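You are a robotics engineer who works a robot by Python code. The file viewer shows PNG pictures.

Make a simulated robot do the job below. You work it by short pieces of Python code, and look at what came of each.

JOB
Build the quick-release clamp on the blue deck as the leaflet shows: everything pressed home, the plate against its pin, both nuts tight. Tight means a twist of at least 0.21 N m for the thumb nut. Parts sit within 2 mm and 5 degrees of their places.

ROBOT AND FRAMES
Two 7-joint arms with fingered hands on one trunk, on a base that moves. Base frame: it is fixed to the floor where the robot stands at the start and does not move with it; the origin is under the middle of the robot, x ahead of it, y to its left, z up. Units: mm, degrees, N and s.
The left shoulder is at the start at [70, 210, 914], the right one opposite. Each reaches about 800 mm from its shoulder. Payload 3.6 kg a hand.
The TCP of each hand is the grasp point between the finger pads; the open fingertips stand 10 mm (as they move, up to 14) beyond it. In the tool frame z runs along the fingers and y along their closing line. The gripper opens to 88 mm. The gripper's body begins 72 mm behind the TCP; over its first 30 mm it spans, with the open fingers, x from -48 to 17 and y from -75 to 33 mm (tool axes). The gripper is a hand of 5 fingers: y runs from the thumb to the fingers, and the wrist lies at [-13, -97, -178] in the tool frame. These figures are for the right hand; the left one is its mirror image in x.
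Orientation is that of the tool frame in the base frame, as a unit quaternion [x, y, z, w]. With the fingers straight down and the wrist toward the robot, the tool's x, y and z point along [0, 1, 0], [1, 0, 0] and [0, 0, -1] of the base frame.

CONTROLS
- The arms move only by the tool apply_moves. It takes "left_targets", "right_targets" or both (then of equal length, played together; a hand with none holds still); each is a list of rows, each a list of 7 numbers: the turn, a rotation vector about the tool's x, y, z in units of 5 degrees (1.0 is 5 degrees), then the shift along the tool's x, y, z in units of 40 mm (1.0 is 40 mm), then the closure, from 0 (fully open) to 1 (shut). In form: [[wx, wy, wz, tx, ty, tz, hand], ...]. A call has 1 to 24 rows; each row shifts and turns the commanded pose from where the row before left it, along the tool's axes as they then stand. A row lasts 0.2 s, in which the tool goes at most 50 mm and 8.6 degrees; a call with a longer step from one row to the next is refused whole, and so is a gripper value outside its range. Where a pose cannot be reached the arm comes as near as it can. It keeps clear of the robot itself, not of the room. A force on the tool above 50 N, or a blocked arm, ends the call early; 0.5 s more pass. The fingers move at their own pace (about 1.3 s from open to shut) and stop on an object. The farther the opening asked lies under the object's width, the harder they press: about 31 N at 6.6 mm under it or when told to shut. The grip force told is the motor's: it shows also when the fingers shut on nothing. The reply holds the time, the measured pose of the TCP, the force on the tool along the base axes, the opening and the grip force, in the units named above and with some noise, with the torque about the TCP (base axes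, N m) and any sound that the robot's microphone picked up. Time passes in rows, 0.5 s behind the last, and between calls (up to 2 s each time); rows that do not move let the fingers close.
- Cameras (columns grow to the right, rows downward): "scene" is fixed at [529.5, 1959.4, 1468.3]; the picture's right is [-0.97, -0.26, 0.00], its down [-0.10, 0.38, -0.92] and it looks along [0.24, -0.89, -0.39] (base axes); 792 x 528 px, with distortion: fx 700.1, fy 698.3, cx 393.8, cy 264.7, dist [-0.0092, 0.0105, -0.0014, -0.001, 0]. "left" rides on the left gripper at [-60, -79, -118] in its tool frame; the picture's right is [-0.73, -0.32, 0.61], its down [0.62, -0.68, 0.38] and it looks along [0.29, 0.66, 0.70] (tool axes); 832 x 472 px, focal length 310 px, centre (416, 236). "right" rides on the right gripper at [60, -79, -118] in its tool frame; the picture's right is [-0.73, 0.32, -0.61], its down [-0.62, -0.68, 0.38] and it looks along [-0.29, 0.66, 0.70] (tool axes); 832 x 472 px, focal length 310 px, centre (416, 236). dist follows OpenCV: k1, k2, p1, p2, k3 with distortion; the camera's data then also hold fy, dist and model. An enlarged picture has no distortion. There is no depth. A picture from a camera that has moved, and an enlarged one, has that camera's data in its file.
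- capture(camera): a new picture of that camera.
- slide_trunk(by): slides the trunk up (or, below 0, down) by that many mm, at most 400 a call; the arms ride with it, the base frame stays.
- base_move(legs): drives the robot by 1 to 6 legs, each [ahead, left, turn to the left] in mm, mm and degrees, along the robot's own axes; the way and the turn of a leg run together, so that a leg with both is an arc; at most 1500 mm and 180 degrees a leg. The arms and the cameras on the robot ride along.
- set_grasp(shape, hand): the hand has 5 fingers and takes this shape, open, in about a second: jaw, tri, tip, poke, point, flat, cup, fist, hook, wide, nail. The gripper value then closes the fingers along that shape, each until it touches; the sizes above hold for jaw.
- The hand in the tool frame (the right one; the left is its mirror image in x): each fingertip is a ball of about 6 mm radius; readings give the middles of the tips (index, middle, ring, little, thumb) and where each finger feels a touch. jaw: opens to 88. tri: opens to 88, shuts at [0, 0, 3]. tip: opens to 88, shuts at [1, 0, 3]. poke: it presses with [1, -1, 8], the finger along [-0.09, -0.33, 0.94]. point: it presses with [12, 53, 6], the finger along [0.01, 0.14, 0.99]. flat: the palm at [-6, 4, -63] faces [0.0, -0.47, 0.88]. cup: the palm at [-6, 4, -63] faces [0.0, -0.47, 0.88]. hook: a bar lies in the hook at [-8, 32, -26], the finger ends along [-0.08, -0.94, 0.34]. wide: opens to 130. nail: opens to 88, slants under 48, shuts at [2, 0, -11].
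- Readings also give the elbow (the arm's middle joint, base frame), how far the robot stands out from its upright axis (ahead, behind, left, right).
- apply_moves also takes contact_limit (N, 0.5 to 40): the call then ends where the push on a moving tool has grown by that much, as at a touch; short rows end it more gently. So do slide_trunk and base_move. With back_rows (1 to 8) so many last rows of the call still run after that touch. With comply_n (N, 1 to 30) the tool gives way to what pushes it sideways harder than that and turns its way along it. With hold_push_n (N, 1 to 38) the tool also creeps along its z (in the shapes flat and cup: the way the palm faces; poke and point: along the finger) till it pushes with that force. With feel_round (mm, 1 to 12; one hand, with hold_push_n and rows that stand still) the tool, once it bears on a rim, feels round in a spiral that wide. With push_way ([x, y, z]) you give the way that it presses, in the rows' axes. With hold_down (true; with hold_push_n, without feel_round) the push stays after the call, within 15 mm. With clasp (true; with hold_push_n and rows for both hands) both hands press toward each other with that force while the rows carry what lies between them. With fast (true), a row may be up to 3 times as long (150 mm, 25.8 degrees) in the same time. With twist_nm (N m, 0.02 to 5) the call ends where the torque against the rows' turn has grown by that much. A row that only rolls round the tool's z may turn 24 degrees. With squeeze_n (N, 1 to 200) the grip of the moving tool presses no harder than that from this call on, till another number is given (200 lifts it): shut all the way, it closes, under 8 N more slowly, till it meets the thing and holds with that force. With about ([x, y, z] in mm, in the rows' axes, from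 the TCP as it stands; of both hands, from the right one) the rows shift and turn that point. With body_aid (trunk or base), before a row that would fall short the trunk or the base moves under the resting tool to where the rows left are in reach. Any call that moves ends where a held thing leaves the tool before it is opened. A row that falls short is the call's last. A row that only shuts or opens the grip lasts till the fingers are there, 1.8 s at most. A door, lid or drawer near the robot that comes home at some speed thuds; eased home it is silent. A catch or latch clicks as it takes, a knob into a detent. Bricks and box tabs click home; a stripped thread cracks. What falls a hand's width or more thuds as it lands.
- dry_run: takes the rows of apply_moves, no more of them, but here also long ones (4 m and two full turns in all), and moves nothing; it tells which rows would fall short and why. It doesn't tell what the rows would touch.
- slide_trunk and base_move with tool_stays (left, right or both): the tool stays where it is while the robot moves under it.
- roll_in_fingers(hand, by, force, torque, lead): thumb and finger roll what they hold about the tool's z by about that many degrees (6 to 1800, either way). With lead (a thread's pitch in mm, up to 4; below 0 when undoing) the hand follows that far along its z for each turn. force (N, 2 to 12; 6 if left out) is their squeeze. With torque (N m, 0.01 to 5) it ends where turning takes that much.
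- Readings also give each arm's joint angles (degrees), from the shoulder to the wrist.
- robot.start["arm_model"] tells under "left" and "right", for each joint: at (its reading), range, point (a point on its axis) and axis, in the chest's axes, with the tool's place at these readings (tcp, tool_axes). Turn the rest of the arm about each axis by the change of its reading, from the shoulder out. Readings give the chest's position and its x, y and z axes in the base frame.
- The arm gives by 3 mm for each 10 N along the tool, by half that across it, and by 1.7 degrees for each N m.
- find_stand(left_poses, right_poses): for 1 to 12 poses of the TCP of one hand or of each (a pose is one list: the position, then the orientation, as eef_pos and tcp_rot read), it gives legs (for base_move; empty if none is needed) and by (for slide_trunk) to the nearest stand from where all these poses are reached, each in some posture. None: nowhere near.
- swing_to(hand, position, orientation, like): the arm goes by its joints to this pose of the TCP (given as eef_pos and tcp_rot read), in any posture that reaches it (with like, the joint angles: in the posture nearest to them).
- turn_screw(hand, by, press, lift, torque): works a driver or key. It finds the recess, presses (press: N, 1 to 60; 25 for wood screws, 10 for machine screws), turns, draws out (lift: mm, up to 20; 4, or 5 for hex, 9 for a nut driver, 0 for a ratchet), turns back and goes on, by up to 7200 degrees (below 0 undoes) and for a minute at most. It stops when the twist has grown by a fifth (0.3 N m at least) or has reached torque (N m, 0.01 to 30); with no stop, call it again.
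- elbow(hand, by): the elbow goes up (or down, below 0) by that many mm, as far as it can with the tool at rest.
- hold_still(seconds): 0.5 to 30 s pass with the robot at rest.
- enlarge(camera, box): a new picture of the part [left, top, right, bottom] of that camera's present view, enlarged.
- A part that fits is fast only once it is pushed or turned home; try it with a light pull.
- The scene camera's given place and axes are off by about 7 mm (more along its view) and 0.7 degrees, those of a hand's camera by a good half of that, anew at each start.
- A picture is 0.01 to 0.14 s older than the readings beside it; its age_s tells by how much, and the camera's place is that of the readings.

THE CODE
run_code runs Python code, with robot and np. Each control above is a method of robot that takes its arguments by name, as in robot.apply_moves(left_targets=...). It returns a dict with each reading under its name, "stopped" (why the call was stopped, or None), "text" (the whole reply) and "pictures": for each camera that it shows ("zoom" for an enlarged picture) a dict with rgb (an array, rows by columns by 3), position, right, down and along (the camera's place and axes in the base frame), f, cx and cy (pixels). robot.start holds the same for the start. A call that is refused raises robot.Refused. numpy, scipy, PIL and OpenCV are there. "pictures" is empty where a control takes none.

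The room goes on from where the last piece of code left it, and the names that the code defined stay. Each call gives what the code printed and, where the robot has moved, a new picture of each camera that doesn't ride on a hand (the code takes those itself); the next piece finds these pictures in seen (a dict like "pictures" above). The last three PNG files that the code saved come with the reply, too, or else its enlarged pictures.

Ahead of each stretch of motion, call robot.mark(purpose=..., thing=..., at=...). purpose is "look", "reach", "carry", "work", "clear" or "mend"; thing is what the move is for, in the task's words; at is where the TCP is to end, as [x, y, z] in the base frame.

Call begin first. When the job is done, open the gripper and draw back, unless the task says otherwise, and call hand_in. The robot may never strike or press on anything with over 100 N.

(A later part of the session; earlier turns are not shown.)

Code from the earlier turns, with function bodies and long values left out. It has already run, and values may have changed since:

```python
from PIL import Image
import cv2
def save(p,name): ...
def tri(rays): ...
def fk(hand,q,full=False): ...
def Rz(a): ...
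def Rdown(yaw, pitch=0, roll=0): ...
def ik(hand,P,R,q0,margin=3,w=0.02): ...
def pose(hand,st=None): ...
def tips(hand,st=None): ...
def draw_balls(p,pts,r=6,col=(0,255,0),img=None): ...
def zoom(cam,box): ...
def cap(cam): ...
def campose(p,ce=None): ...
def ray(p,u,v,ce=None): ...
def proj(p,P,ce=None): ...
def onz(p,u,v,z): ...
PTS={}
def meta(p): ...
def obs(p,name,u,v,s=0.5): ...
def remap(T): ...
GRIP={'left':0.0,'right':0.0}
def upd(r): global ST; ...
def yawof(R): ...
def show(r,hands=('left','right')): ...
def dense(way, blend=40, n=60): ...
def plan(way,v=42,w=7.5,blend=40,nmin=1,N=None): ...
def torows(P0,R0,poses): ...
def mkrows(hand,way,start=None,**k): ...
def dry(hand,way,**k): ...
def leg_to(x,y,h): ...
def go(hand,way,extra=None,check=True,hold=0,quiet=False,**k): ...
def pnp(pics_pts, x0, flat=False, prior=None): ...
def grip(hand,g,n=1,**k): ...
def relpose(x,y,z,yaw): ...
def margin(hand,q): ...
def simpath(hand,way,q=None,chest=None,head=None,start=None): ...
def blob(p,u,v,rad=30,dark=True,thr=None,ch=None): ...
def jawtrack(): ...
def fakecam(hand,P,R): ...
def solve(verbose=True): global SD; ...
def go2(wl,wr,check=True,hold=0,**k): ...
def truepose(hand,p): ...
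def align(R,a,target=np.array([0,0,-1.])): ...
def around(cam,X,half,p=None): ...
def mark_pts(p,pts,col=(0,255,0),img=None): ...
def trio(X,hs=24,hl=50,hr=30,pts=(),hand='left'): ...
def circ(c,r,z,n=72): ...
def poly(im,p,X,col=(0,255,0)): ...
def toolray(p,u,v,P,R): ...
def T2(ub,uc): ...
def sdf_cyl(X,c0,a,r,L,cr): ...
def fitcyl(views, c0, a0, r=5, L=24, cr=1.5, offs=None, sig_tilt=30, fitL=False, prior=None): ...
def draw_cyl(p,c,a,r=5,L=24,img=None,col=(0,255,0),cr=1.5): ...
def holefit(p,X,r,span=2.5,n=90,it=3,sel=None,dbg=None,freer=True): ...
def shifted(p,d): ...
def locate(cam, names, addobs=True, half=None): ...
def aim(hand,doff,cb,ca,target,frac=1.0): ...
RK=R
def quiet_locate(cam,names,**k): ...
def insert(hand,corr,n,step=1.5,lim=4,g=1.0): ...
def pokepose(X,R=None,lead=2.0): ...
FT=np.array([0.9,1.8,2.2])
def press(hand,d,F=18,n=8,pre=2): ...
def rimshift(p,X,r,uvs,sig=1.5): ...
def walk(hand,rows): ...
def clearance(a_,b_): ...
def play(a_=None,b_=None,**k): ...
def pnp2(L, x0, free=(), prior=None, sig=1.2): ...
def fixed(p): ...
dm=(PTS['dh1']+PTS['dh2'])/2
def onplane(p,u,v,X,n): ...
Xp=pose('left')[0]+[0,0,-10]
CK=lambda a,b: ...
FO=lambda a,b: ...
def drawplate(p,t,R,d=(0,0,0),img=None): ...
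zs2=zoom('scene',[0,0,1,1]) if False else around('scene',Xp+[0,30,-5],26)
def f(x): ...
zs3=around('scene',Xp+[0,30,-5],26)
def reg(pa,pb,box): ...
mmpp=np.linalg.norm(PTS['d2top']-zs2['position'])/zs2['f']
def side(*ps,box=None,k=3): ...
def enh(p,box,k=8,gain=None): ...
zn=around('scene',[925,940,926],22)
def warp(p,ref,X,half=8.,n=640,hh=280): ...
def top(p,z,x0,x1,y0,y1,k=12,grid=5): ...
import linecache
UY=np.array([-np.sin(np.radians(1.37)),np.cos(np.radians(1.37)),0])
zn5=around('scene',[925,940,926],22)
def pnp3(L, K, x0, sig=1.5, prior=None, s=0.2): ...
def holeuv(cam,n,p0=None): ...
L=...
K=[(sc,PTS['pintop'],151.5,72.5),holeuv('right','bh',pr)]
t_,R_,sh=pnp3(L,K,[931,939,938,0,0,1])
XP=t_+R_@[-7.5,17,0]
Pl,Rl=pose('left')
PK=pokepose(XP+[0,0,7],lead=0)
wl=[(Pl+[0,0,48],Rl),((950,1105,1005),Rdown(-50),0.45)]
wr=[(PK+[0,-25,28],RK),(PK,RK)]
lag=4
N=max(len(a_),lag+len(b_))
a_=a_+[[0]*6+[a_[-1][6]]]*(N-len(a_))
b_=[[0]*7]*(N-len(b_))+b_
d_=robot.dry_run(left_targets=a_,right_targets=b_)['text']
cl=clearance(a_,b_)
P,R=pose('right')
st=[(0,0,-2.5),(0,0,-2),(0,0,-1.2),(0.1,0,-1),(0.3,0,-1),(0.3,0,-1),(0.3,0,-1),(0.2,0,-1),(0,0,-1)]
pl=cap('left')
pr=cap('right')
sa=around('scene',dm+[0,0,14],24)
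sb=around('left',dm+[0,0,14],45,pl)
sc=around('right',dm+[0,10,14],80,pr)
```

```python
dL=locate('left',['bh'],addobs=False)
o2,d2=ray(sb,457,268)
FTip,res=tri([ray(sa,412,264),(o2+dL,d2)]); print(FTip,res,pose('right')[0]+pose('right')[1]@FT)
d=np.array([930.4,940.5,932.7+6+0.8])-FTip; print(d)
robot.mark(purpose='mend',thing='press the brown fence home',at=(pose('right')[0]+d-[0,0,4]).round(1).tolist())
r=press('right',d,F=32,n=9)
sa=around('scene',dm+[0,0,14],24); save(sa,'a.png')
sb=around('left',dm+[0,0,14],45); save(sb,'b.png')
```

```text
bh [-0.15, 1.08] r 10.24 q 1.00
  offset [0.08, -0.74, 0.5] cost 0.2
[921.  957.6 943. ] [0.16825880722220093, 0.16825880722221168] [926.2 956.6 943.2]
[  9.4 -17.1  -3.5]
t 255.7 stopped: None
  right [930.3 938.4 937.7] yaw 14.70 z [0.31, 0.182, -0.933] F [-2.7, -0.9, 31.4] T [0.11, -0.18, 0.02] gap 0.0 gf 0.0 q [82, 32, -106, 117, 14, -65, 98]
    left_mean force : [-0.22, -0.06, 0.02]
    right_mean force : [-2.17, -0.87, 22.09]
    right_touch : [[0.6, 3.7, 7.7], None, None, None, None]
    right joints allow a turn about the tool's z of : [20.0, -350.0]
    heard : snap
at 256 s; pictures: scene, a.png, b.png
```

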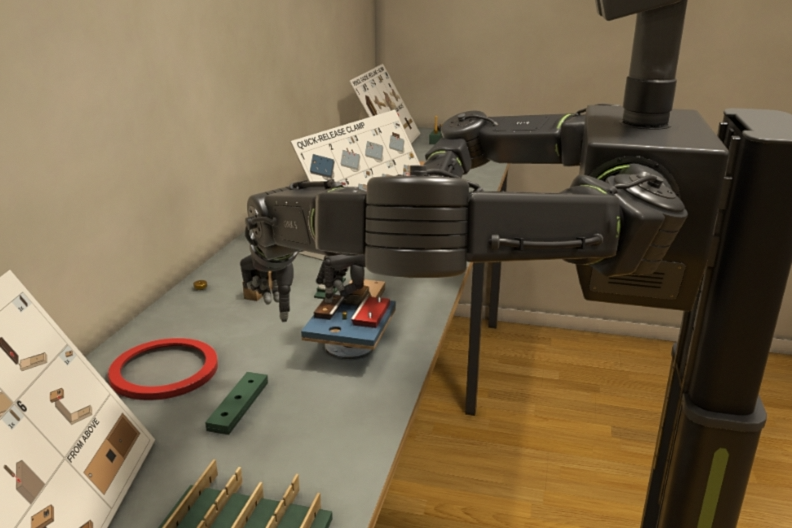

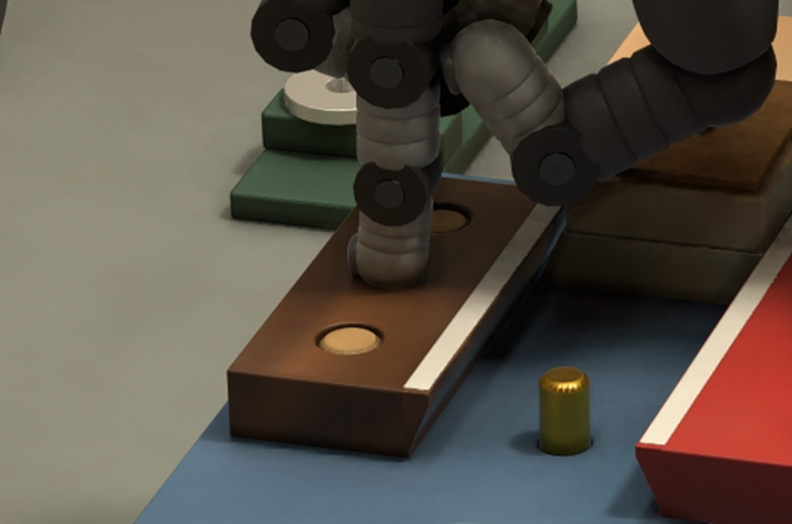

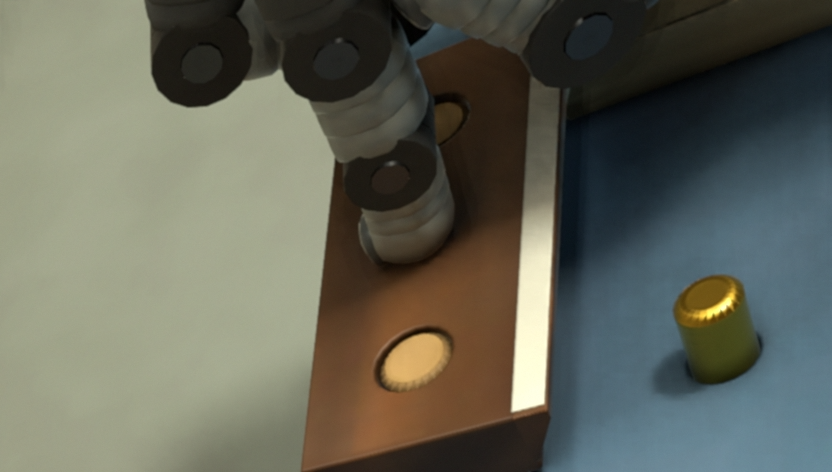

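```python
zs5=around('scene',Xp+[0,30,-5],26)
for nm,box in {'fence stripe near':(120,440,170,475),'fence far corner':(100,250,135,275),'pin':(250,432,312,470)}.items():
    print(nm,(reg(zs2,zs5,box)*mmpp).round(2).tolist())
Image.fromarray(np.hstack([np.vstack([warp(p,zs3,PTS[n]+[-.4,0,-.6]) for p in (zs2,zs3,zs5)]) for n in ('d1top','d2top')])).save('a.png')
d0=robot.dry_run(right_targets=[[0]*7]); print(d0['text']); print(tips('right').round(1))
def cmdoff(hand):
    t=robot.dry_run(**{hand+'_targets':[[0]*6+[GRIP[hand]]]})['text']
    import re,json
    m=re.search(hand+r' fingertips at the last pose[^:]*: (\[\[.*?\]\])',t); return (np.array(json.loads(m.group(1)))-tips(hand)).mean(0)
print(cmdoff('right'))
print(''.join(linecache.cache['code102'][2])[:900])
```

```text
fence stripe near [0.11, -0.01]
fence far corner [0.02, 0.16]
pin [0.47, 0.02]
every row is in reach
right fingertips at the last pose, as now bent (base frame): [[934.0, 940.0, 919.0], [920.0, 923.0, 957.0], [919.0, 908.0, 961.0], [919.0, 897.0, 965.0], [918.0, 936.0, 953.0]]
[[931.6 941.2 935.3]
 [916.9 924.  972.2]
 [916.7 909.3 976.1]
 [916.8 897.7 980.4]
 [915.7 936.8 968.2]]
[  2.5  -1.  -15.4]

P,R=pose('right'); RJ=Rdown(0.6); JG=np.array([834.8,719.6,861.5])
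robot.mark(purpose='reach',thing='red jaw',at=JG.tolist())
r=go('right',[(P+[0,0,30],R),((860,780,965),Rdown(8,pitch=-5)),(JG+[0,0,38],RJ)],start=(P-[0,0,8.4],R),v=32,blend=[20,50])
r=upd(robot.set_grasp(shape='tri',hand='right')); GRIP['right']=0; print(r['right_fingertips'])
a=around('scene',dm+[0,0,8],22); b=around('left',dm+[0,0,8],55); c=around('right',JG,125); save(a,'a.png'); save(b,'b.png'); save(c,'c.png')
at 256 s; pictures: scene, a.png
```

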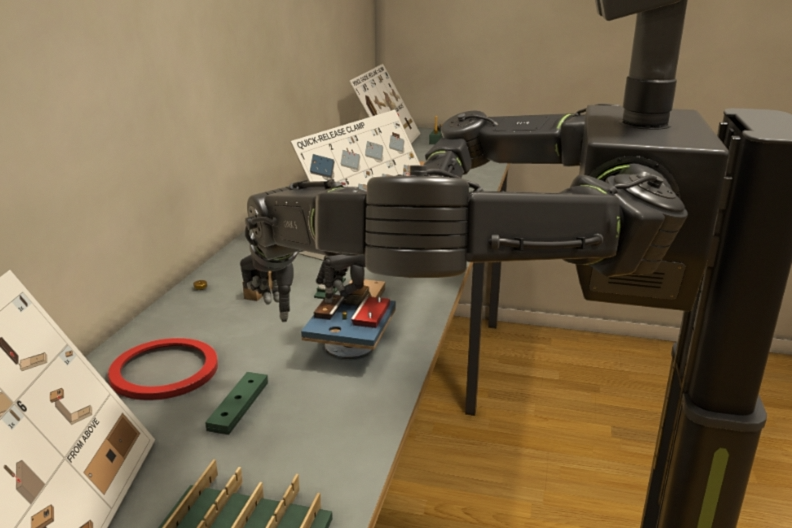

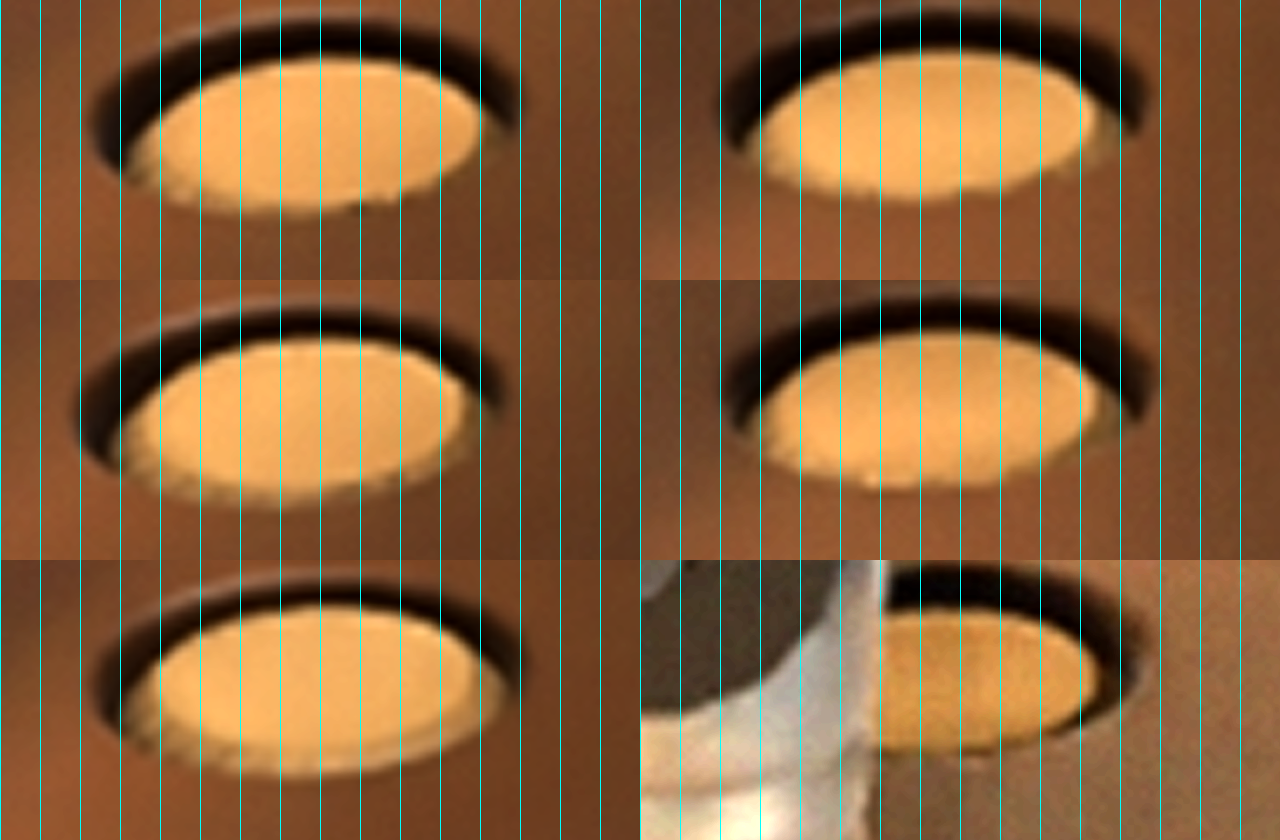

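```python
def warp2(p,X,half=10.,n=300,hh=340):
    e1=np.array(zs3['right']); e2=np.array(zs3['down'])
    xs=np.linspace(-half,half,n); ys=np.linspace(-half*hh/n,half*hh/n,hh)
    W=X+xs[None,:,None]*e1+ys[:,None,None]*e2; uv=proj(p,W).astype(np.float32)
    a=cv2.remap(p['rgb'],uv[...,0],uv[...,1],cv2.INTER_CUBIC).astype(np.float32)
    a=(np.clip(a/np.percentile(a,99.5),0,1)**.8*255).astype(np.uint8).copy()
    for x in range(0,n,30): cv2.line(a,(x,0),(x,hh),(0,255,255),1)
    return a
Image.fromarray(np.hstack([warp2(p,PTS['pintop']-[0,0,6]) for p in (zs2,zn,zn5,sa)])).save('a.png')
```

```text
at 256 s; pictures: a.png
```

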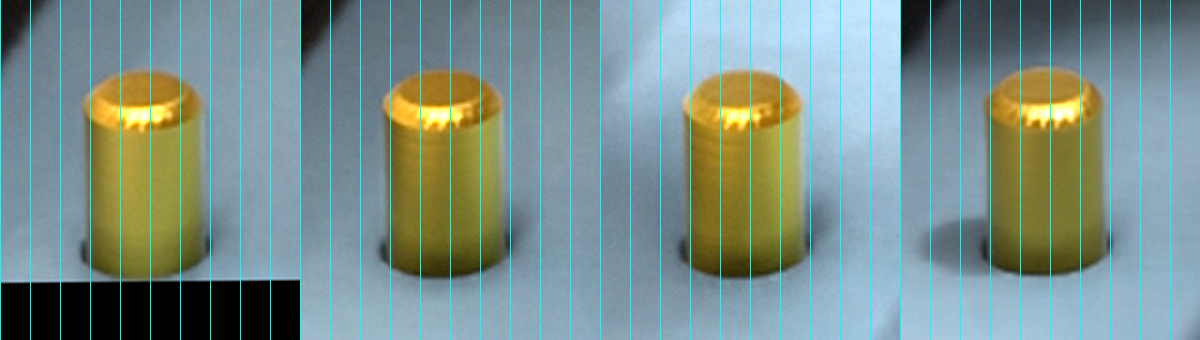

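```python
P,R=pose('right'); Pc=P+np.array([1.0,-1.0,-14.5])
ball=lambda X:np.array(X,float)-RK@FT
robot.mark(purpose='reach',thing='plate',at=ball([896.7,858,932]).round(1).tolist())
way=[(ball([930.5,938,956]),RK),(ball([905,858,956]),RK),(ball([897,857,933]),RK)]
r=go('right',way,start=(Pc,RK),v=20,blend=14)
print(tips('right').round(1), r['right_fingertips'][0])
pl=cap('left'); pr=cap('right')
X=np.array([897,880,932.])
sa=around('scene',X+[0,20,0],26); Image.fromarray(draw_balls(sa,tips('right')[[0]])).save('a.png')
sb=around('left',X+[0,20,0],45,pl); Image.fromarray(draw_balls(sb,tips('right')[[0]])).save('b.png')
sc=around('right',X,90,pr); Image.fromarray(draw_balls(sc,tips('right')[[0]])).save('c.png')
```

```text
t 257.8 stopped: None
  right [895.1 854.5 932.7] yaw 14.72 z [0.296, 0.178, -0.938] F [-0.1, 0.4, -0.4] T [0.04, -0.01, 0.0] gap 0.0 gf 0.0 q [82, 50, -109, 130, 9, -61, 97]
    right joints allow a turn about the tool's z of : [20.0, -340.0]
[[895.5 857.  930.4]
 [882.2 840.2 967.5]
 [882.1 825.5 971.4]
 [882.3 814.  975.7]
 [881.  853.  963.4]] [2.1, 0.2, 2.7]
at 258 s; pictures: scene, a.png, b.png, c.png
```

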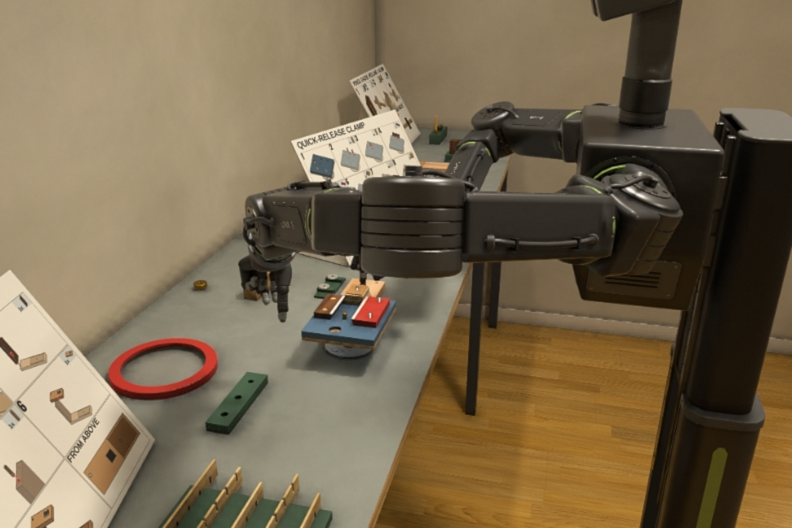

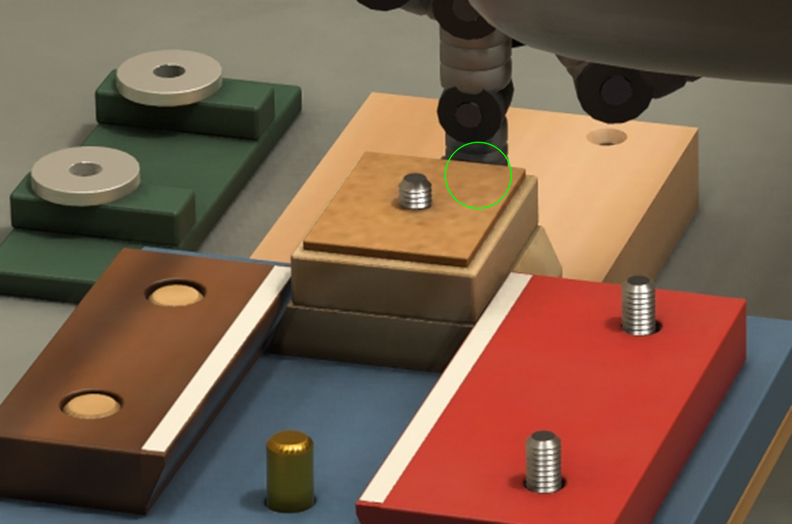

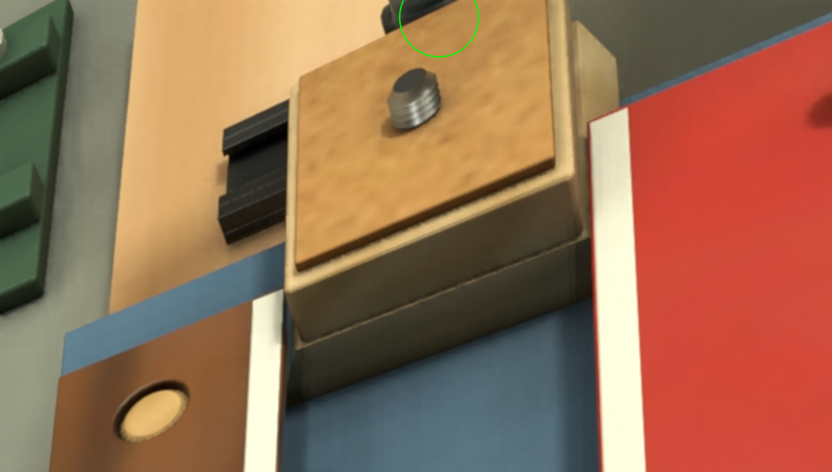

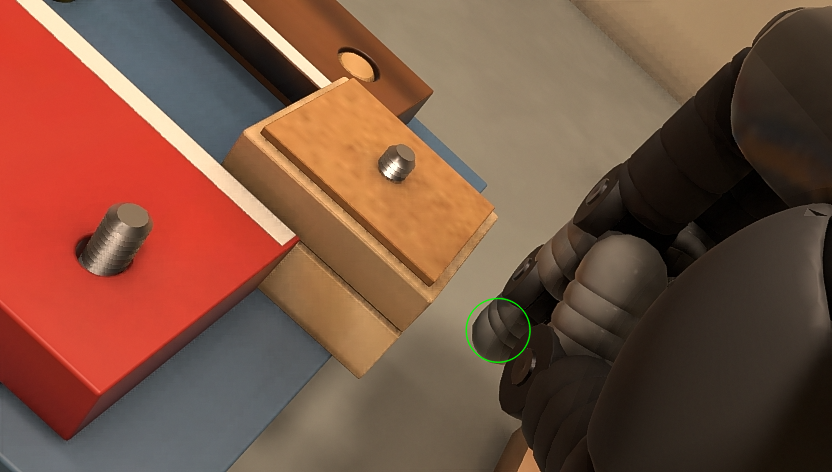

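```python
P,R=pose('right')
robot.mark(purpose='work',thing='slide the plate in against its pin',at=(P+UY*57+[1.2,0,2]).round(1).tolist())
st=[np.array([0.7,0,1.2])+UY*3.5,np.array([0.5,0,0.8])+UY*3]+[UY*s for s in (2.5,2.5,3,4,4.5,4.5,4.5,4.5,4.5,4,3,2.5,1.5)]
print(sum(s@UY for s in st))
r=play(None,[[0,0,0,*(R.T@s/40),0] for s in st],contact_limit=4)
print(tips('right')[0], r['right_fingertips'][0])
pl=cap('left'); pr=cap('right')
X=np.array([895,945,930.])
sa=around('scene',X,22); save(sa,'a.png')
sb=around('left',X,45,pl); save(sb,'b.png')
sc=around('right',X,90,pr); save(sc,'c.png')
```

```text
51.97130952117826
t 261.2 stopped: None
  right [898.  906.9 934.7] yaw 14.72 z [0.293, 0.178, -0.939] F [0.1, -0.4, -0.2] T [-0.01, -0.01, 0.03] gap 0.0 gf 0.0 q [81, 39, -107, 126, 11, -68, 99]
    right joints allow a turn about the tool's z of : [10.0, -350.0]
[898.4 909.4 932.4] [2.1, 0.2, 2.7]
at 261 s; pictures: scene, a.png, b.png, c.png
```

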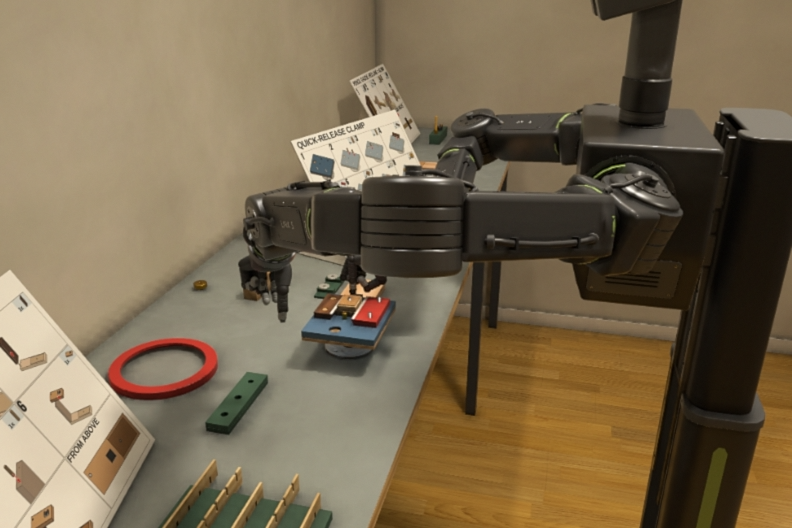

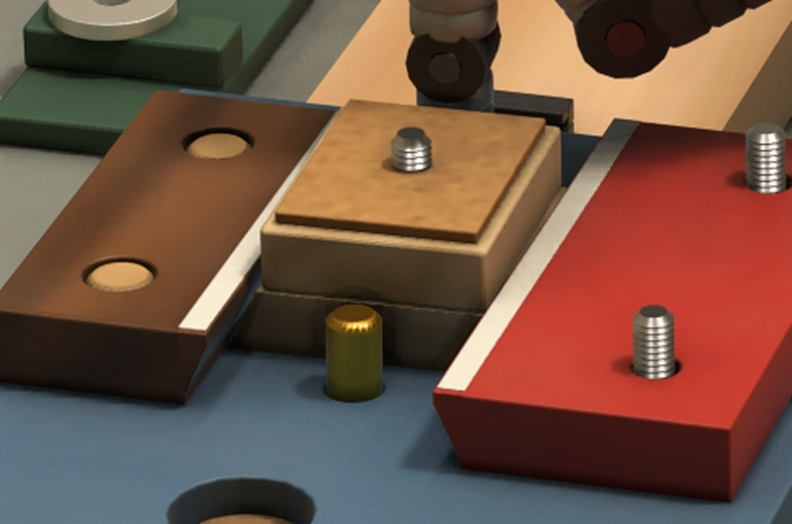

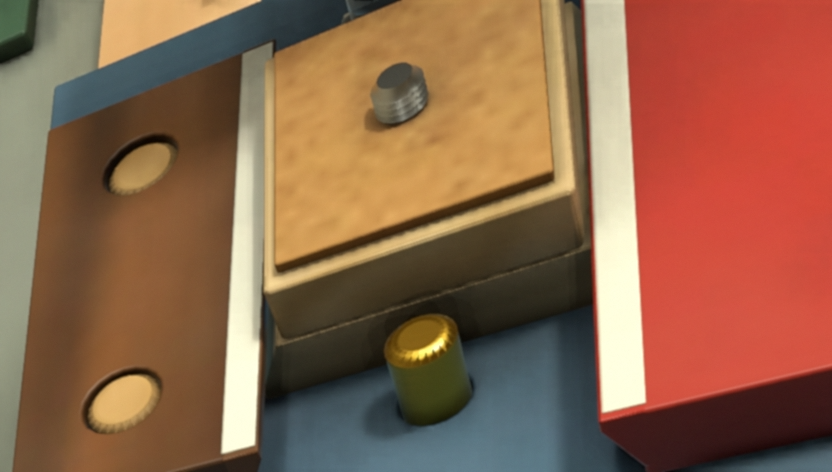

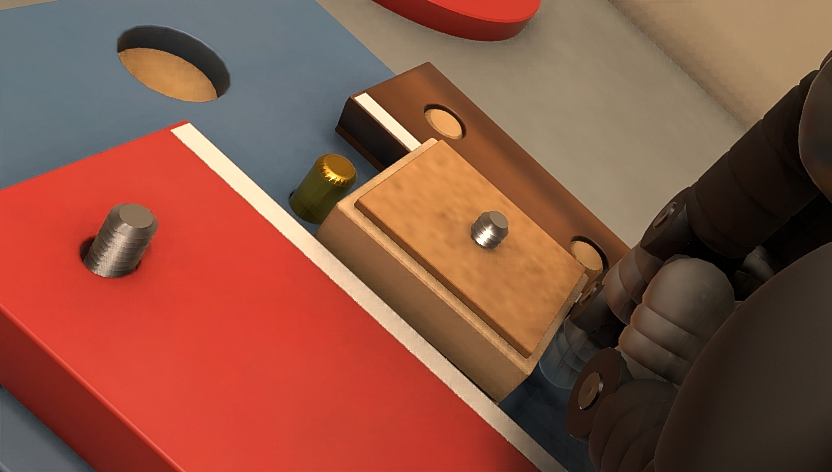

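```python
dL=locate('left',['bh'],addobs=False); q=shifted(sb,dL)
print('front edge',onz(sa,300,354,918.7),onz(sa,420,366,918.7),onz(q,300,390,918.7),onz(q,560,315,918.7))
print('screw',tri([ray(sa,411.5,133),ray(q,396,76)]))
P,R=pose('right')
r=play(None,[[0,0,0,*(R.T@(UY*s)/40),0] for s in (1.2,1.2,1,1,1,.8,.8,.8,.7,.7,.6,.6)],contact_limit=2.5)
print(pose('right')[0]-P, r['right_fingertips'][0])
sa2=around('scene',X,22); save(sa2,'a.png')
sb2=around('left',X,45); save(sb2,'b.png')
sc2=around('right',[894,958,928],35); save(sc2,'c.png')
```

```text
bh [0.05, -1.2] r 10.30 q 1.00
  offset [0.07, 0.83, -0.53] cost 0.2
front edge [905.1 956.3 918.7] [887.4 955.  918.7] [910.4 957.  918.7] [880.6 955.6 918.7]
screw (array([894.6, 935.7, 945.7]), [0.10543253434064143, 0.10543253434061954])
t 263.5 stopped: stopped in row 9 (right hand): the force on the tool changed by as much as was asked; the commanded pose now lies on the row's line, as far along as the tool got
  right [895.9 911.9 934.2] yaw 14.72 z [0.293, 0.178, -0.939] F [-0.6, -1.5, 1.1] T [-0.04, -0.05, -0.01] gap 0.0 gf 0.1 q [81, 38, -107, 126, 12, -69, 99]
    right_touch : [[6.7, 2.0, 1.2], None, None, None, None]
    right joints allow a turn about the tool's z of : [10.0, -350.0]
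    stopped in row 9 (right hand) : the force on the tool changed by as much as was asked; the commanded pose now lies on the row's line, as far along as the tool got
[-2.1  5.  -0.5] [2.1, 0.2, 2.7]
at 263 s; pictures: scene, a.png, b.png, c.png
```

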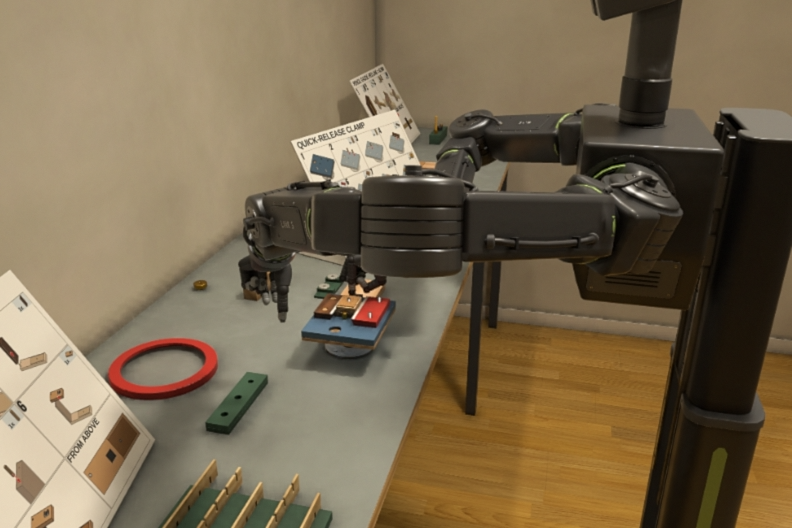

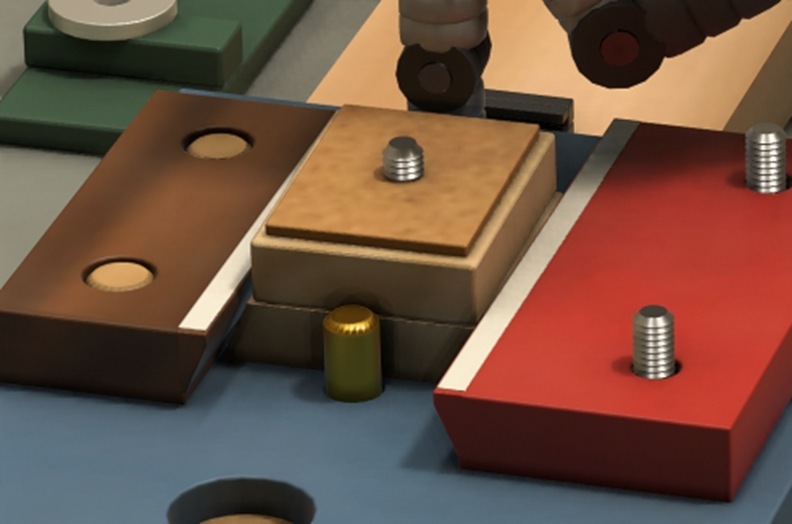

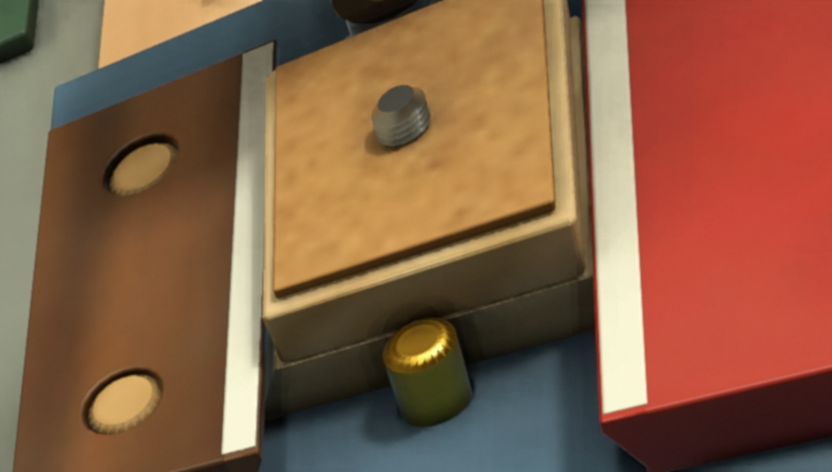

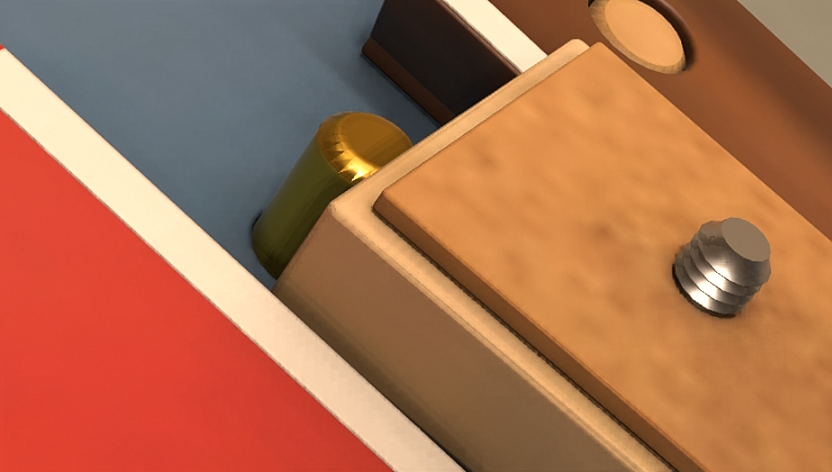

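```python
W1=np.array([1018,741,865.]); W2=np.array([1018,692,865.])
pl=cap('left'); pr=cap('right')
print(proj(pl,W1),proj(pr,W1),proj(pr,W2))
wa=around('scene',(W1+W2)/2-[0,0,4],18); Image.fromarray(mark_pts(wa,[W1,W2])).save('a.png')
wb=around('left',(W1+W2)/2,20,pl); Image.fromarray(mark_pts(wb,[W1,W2])).save('b.png')
save(pr,'c.png')
```

```text
[503.8  37.8] [540.8 401.3] [578.7 437.3]
at 263 s; pictures: a.png, b.png, c.png
```

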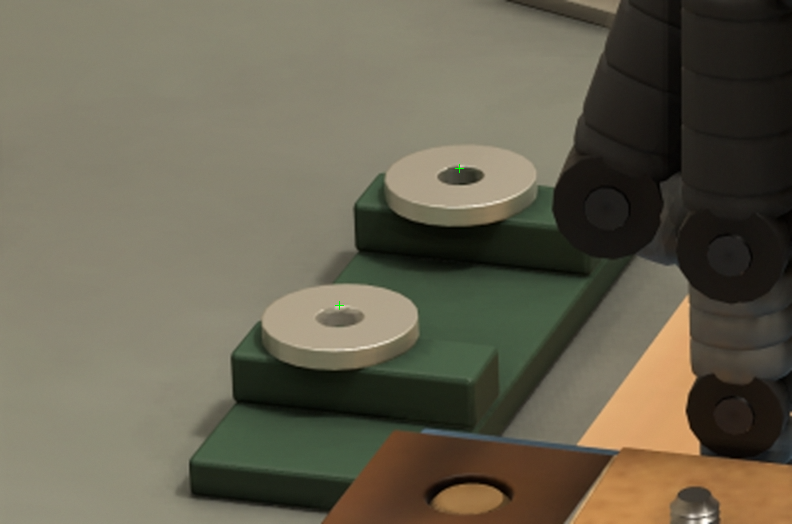

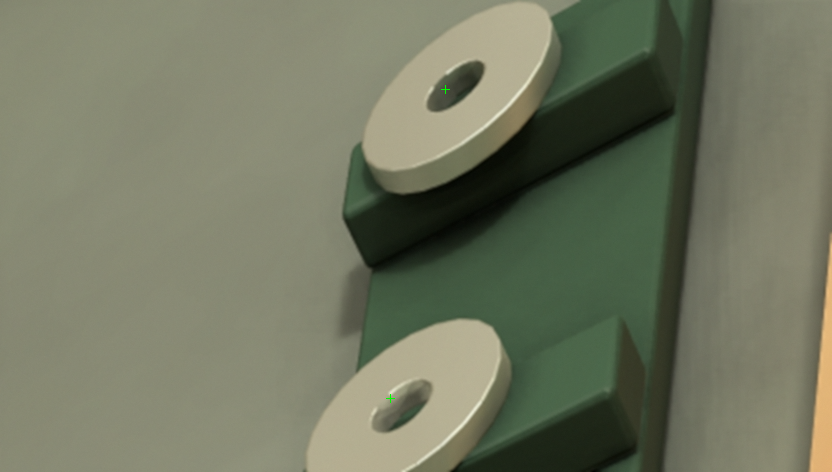

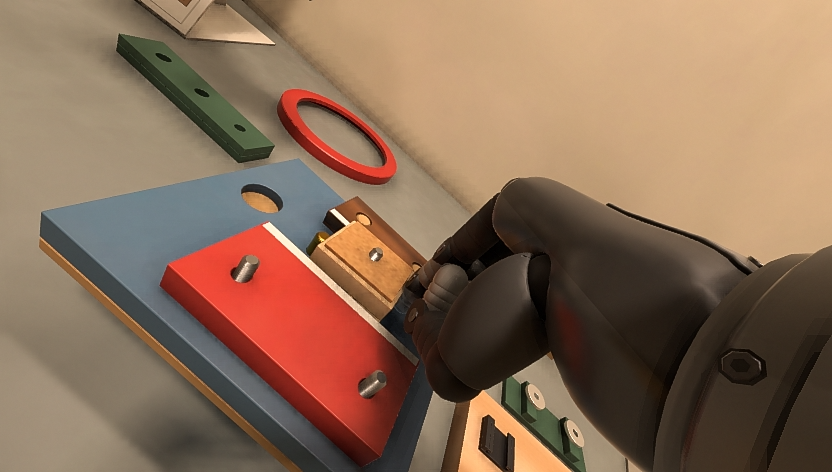

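```python
wc=around('right',(W1+W2)/2,42,pr); save(wc,'c.png')
dL=locate('left',['bh'],addobs=False); dR=locate('right',['bh'],addobs=False)
qb=shifted(wb,dL)
for n,a,b in (('w1',(340.5,316),(402,405)),('w2',(460.5,174.5),(456.5,86))):
    print(n,tri([ray(wa,*a),ray(qb,*b)]))
for z_ in (865,): 
    print('w1 left/right',onz(wa,262,316,z_),onz(wa,419,316,z_))
print('bar1 top corners',tri([ray(wa,473,381),ray(qb,608,392)]),tri([ray(wa,497,347),ray(qb,620,318)]),'bottom',tri([ray(wa,474,427),ray(qb,630,450)]))
print('bar2',tri([ray(wa,355,205),ray(qb,343,216)]),tri([ray(wa,356,250),ray(qb,370,267)]),tri([ray(wa,381,173),ray(qb,357,143)]))
```

```text
bh [0.05, -1.23] r 10.29 q 1.00
  offset [0.06, 0.86, -0.55] cost 0.2
   bh [0.65, -0.23] r 10.21 q 1.00
  offset [-0.41, 0.36, -0.23] cost 0.1
w1 (array([1015.4,  746.7,  866.2]), [0.08893608044095618, 0.0889360804412626])
w2 (array([1015.2,  698.2,  867. ]), [0.25025472886299355, 0.2502547288631053])
w1 left/right [1027.1  747.3  865. ] [1005.9  741.3  865. ]
bar1 top corners (array([993.1, 754.6, 862.6]), [0.11511655570454671, 0.11511655570463518]) (array([992.2, 746.8, 864.5]), [0.06394841867516514, 0.06394841867498181]) bottom (array([993.4, 754.4, 855.4]), [0.22681843829607864, 0.22681843829590528])
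bar2 (array([1030.9,  700.6,  861.2]), [0.0940909478555791, 0.09409094785584149]) (array([1031.3,  699.6,  853.5]), [0.25619746251035513, 0.25619746251024844]) (array([1031.6,  687.4,  860.5]), [0.38058102657161735, 0.3805810265717377])
at 263 s; pictures: c.png
```

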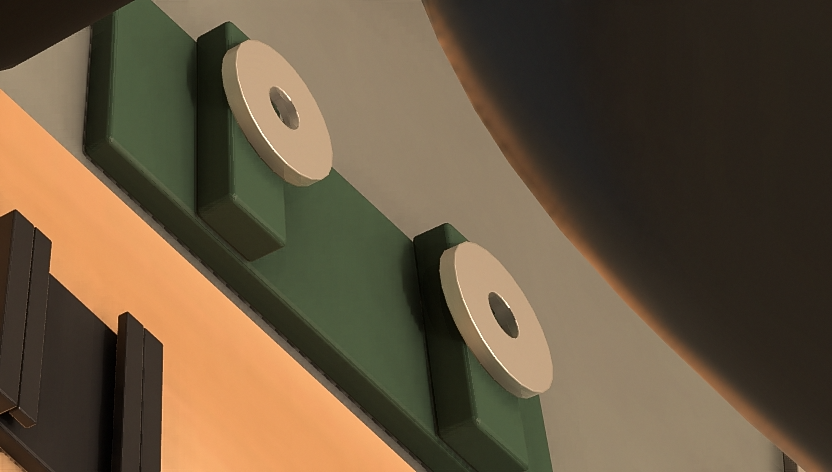

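```python
qc=shifted(wc,dR)
W1,e=tri([ray(wa,340.5,316),ray(qb,402,405),ray(qc,284,107.5)]); print(W1,e)
W2,e=tri([ray(wa,460.5,174.5),ray(qb,456.5,86),ray(qc,503.5,315)]); print(W2,e)
print('bar1 top corners',tri([ray(wa,473,381),ray(qb,608,392),]),tri([ray(wa,497,347),ray(qb,620,318),ray(qc,286,242)]),tri([ray(wa,473,381),ray(qb,608,392),ray(qc,233,195)]))
print('bar1 bottom',tri([ray(wa,474,427),ray(qb,630,450),ray(qc,199,214)]))
im=wa['rgb'].copy(); im2=wc['rgb'].copy()
for W in (W1,W2):
    for dz in (0,-3):
        poly(im,wa,circ(W,11,W[2]+dz)); poly(im2,qc,circ(W,11,W[2]+dz))
    poly(im,wa,circ(W,3.3,W[2])); poly(im2,qc,circ(W,3.3,W[2]))
Image.fromarray(im).save('a.png'); Image.fromarray(im2).save('c.png')
S1=PTS['st1top']; S2=PTS['st2top']
q=simpath('right',[((900,890,975),RK),((990,770,930),Rdown(60)),(W1+[0,0,30],Rdown(82)),(W1,Rdown(82)),((930,850,975),Rdown(82)),(S1+[0,0,20],Rdown(82)),(S1,Rdown(82)),(W2,Rdown(78)),(S2,Rdown(78))])
```

```text
[1013.8  750.6  868.3] [0.15574372526235497, 0.35170920504816855, 0.21090541362723975]
[1014.2  700.8  868.2] [0.22079844859553532, 0.3503885750836731, 0.22185962363782705]
bar1 top corners (array([993.1, 754.6, 862.6]), [0.11511655570454671, 0.11511655570463518]) (array([991.8, 747.9, 865.2]), [0.12085167643949644, 0.08428017359358399, 0.06327107875211435]) (array([991.6, 758.7, 865. ]), [0.28219364989618106, 0.35061567774558805, 0.12435295120654327])
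bar1 bottom (array([992.1, 757.9, 857.4]), [0.34049637710003494, 0.362390403767223, 0.10716341725838684])
[900 890 975] yaw 14 [87, 43, -105, 130, 19, -68, 95] err 0.0 0.0 min margin 13
[990 770 930] yaw 60 [68, 48, -73, 87, 91, -55, -26] err 0.0 0.0 min margin 26
[1013.8  750.6  898.3] yaw 82 [66, 38, -68, 62, 104, -70, -66] err 0.0 0.0 min margin 11
[1013.8  750.6  868.3] yaw 82 [64, 36, -68, 58, 104, -68, -69] err 0.0 0.0 min margin 13
[930 850 975] yaw 82 [69, 42, -69, 96, 95, -66, -33] err 0.0 0.0 min margin 15
[848.1 967.5 959.5] yaw 82 [67, 31, -74, 109, 77, -63, -7] err 0.0 0.0 min margin 18
[848.1 967.5 939.5] yaw 82 [65, 31, -75, 109, 75, -62, -8] err 0.0 0.0 min margin 19
[1014.2  700.8  868.2] yaw 78 [59, 39, -58, 57, 99, -72, -71] err 0.0 0.0 min margin 9
[849.6 907.9 939.5] yaw 78 [51, 38, -58, 114, 72, -70, -12] err 0.0 0.0 min margin 11
at 263 s; pictures: a.png, c.png
```

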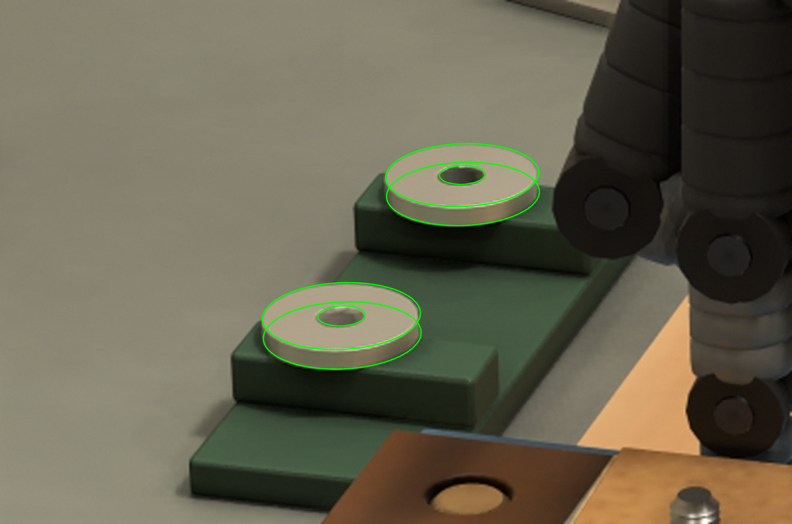

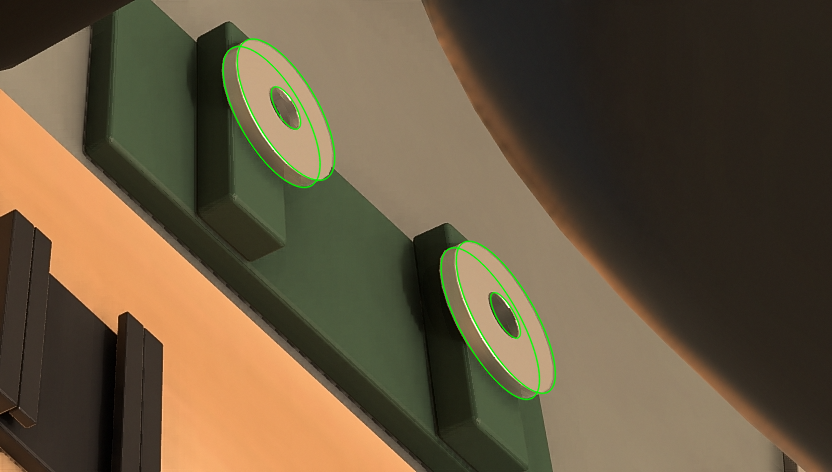

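```python
P,R=pose('right'); RW=Rdown(90)
GW=np.array([W1[0],W1[1]+1.0,869.7])
robot.mark(purpose='reach',thing='first washer',at=GW.round(1).tolist())
way=[(P+[0,-10,12],RK),((915,865,975),RK),((995,775,945),Rdown(65)),(GW+[0,0,40],RW)]
r=go('right',way,v=32,w=7.5,blend=[8,25,30])
r=upd(robot.set_grasp(shape='tri',hand='right')); GRIP['right']=0; print(r['right_fingertips'])
pr=cap('right'); pl=cap('left')
wc=around('right',W1,60,pr); Image.fromarray(mark_pts(wc,[W1,W2])).save('c.png')
sa=around('scene',[895,945,930],22); save(sa,'a.png')
```

```text
t 266.7 stopped: None
  right [1012.7  752.7  911.4] yaw 89.66 z [-0.004, 0.004, -1.0] F [0.2, -0.3, -0.5] T [0.0, -0.03, 0.0] gap 0.0 gf 0.0 q [85, 36, -102, 58, 133, -64, -80]
    right joints allow a turn about the tool's z of : [40.0, -20.0]
[[5.6, 47.0, 2.8], [-8.1, 46.9, 4.4], [-20.4, -5.9, -45.3], [-31.1, -7.1, -51.4], [-0.3, -47.7, 1.6]]
at 268 s; pictures: scene, c.png, a.png
```

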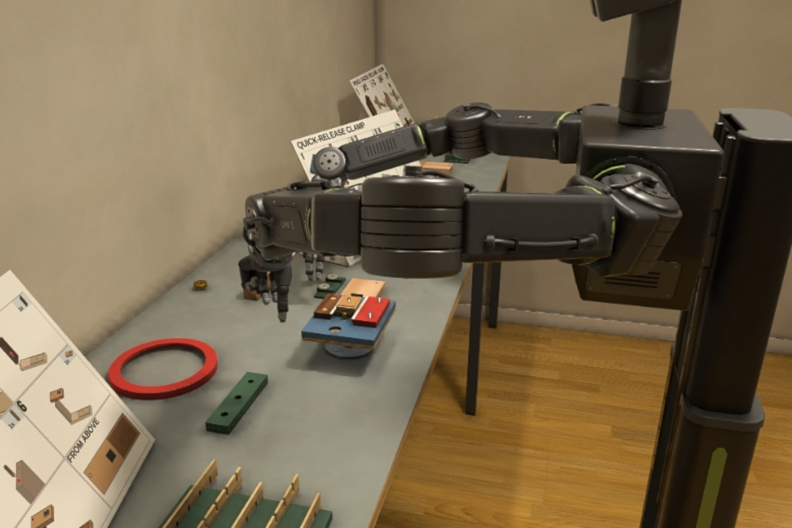

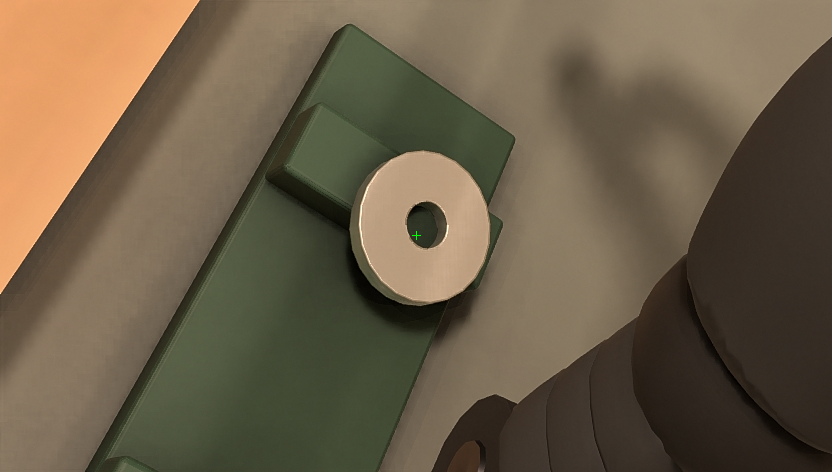

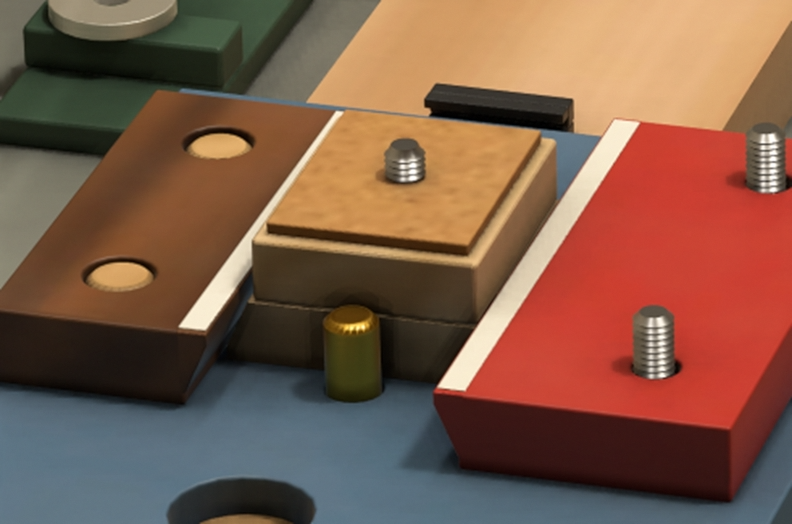

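```python
for z_ in (867,868.3,869.5):
    print(z_,onz(wc,426.5,225,z_).round(2),np.linalg.norm(onz(wc,420,150.5,z_)-onz(wc,430,301,z_)).round(2))
# joint fix with the scene camera
print(tri([ray(wc,426.5,225),ray(wa,340.5,316)]))
Wh=onz(wc,426.5,225,868.3)
P,R=pose('right')
GW=np.array([Wh[0],Wh[1]+0.8,869.9]); print(GW)
r=go('right',[(GW+[0,0,16],RW,0.55),(GW+[0,0,4],RW,0.6),(GW,RW,0.6)],v=9,blend=5,check=False,hold=1)
print(r['right_fingertips']); T=tips('right')[[0,1,4]]; print(T)
pr=cap('right'); pl=cap('left')
wc=around('right',Wh,55,pr); Image.fromarray(draw_balls(wc,T)).save('c.png')
wb=around('left',W1,20,pl); Image.fromarray(draw_balls(wb,T)).save('b.png')
wa2=around('scene',W1+[0,0,3],15); Image.fromarray(draw_balls(wa2,T)).save('a.png')
```

```text
867 [1015.2  753.4  867. ] 21.82
868.3 [1014.7  752.8  868.3] 21.64
869.5 [1014.2  752.2  869.5] 21.48
(array([1013.8,  752.2,  869.2]), [0.5293567587811225, 0.5293567587811662])
[1014.7  753.6  869.9]
t 269.8 stopped: None
  right [1016.1  753.7  868.2] yaw 90.11 z [0.002, -0.002, -1.0] F [-0.3, 0.2, 0.4] T [-0.02, 0.01, -0.01] gap 34.7 gf 0.1 q [79, 33, -100, 52, 132, -63, -85]
    right joints allow a turn about the tool's z of : [40.0, -20.0]
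[[6.8, 23.1, 2.8], [-7.2, 23.8, 3.2], [-21.0, -5.7, -45.9], [-30.9, -6.9, -50.8], [0.2, -24.6, 3.0]]
[[1009.3  776.8  865.3]
 [1023.3  777.5  865. ]
 [1016.   729.1  865.2]]
at 270 s; pictures: scene, c.png, b.png, a.png
```

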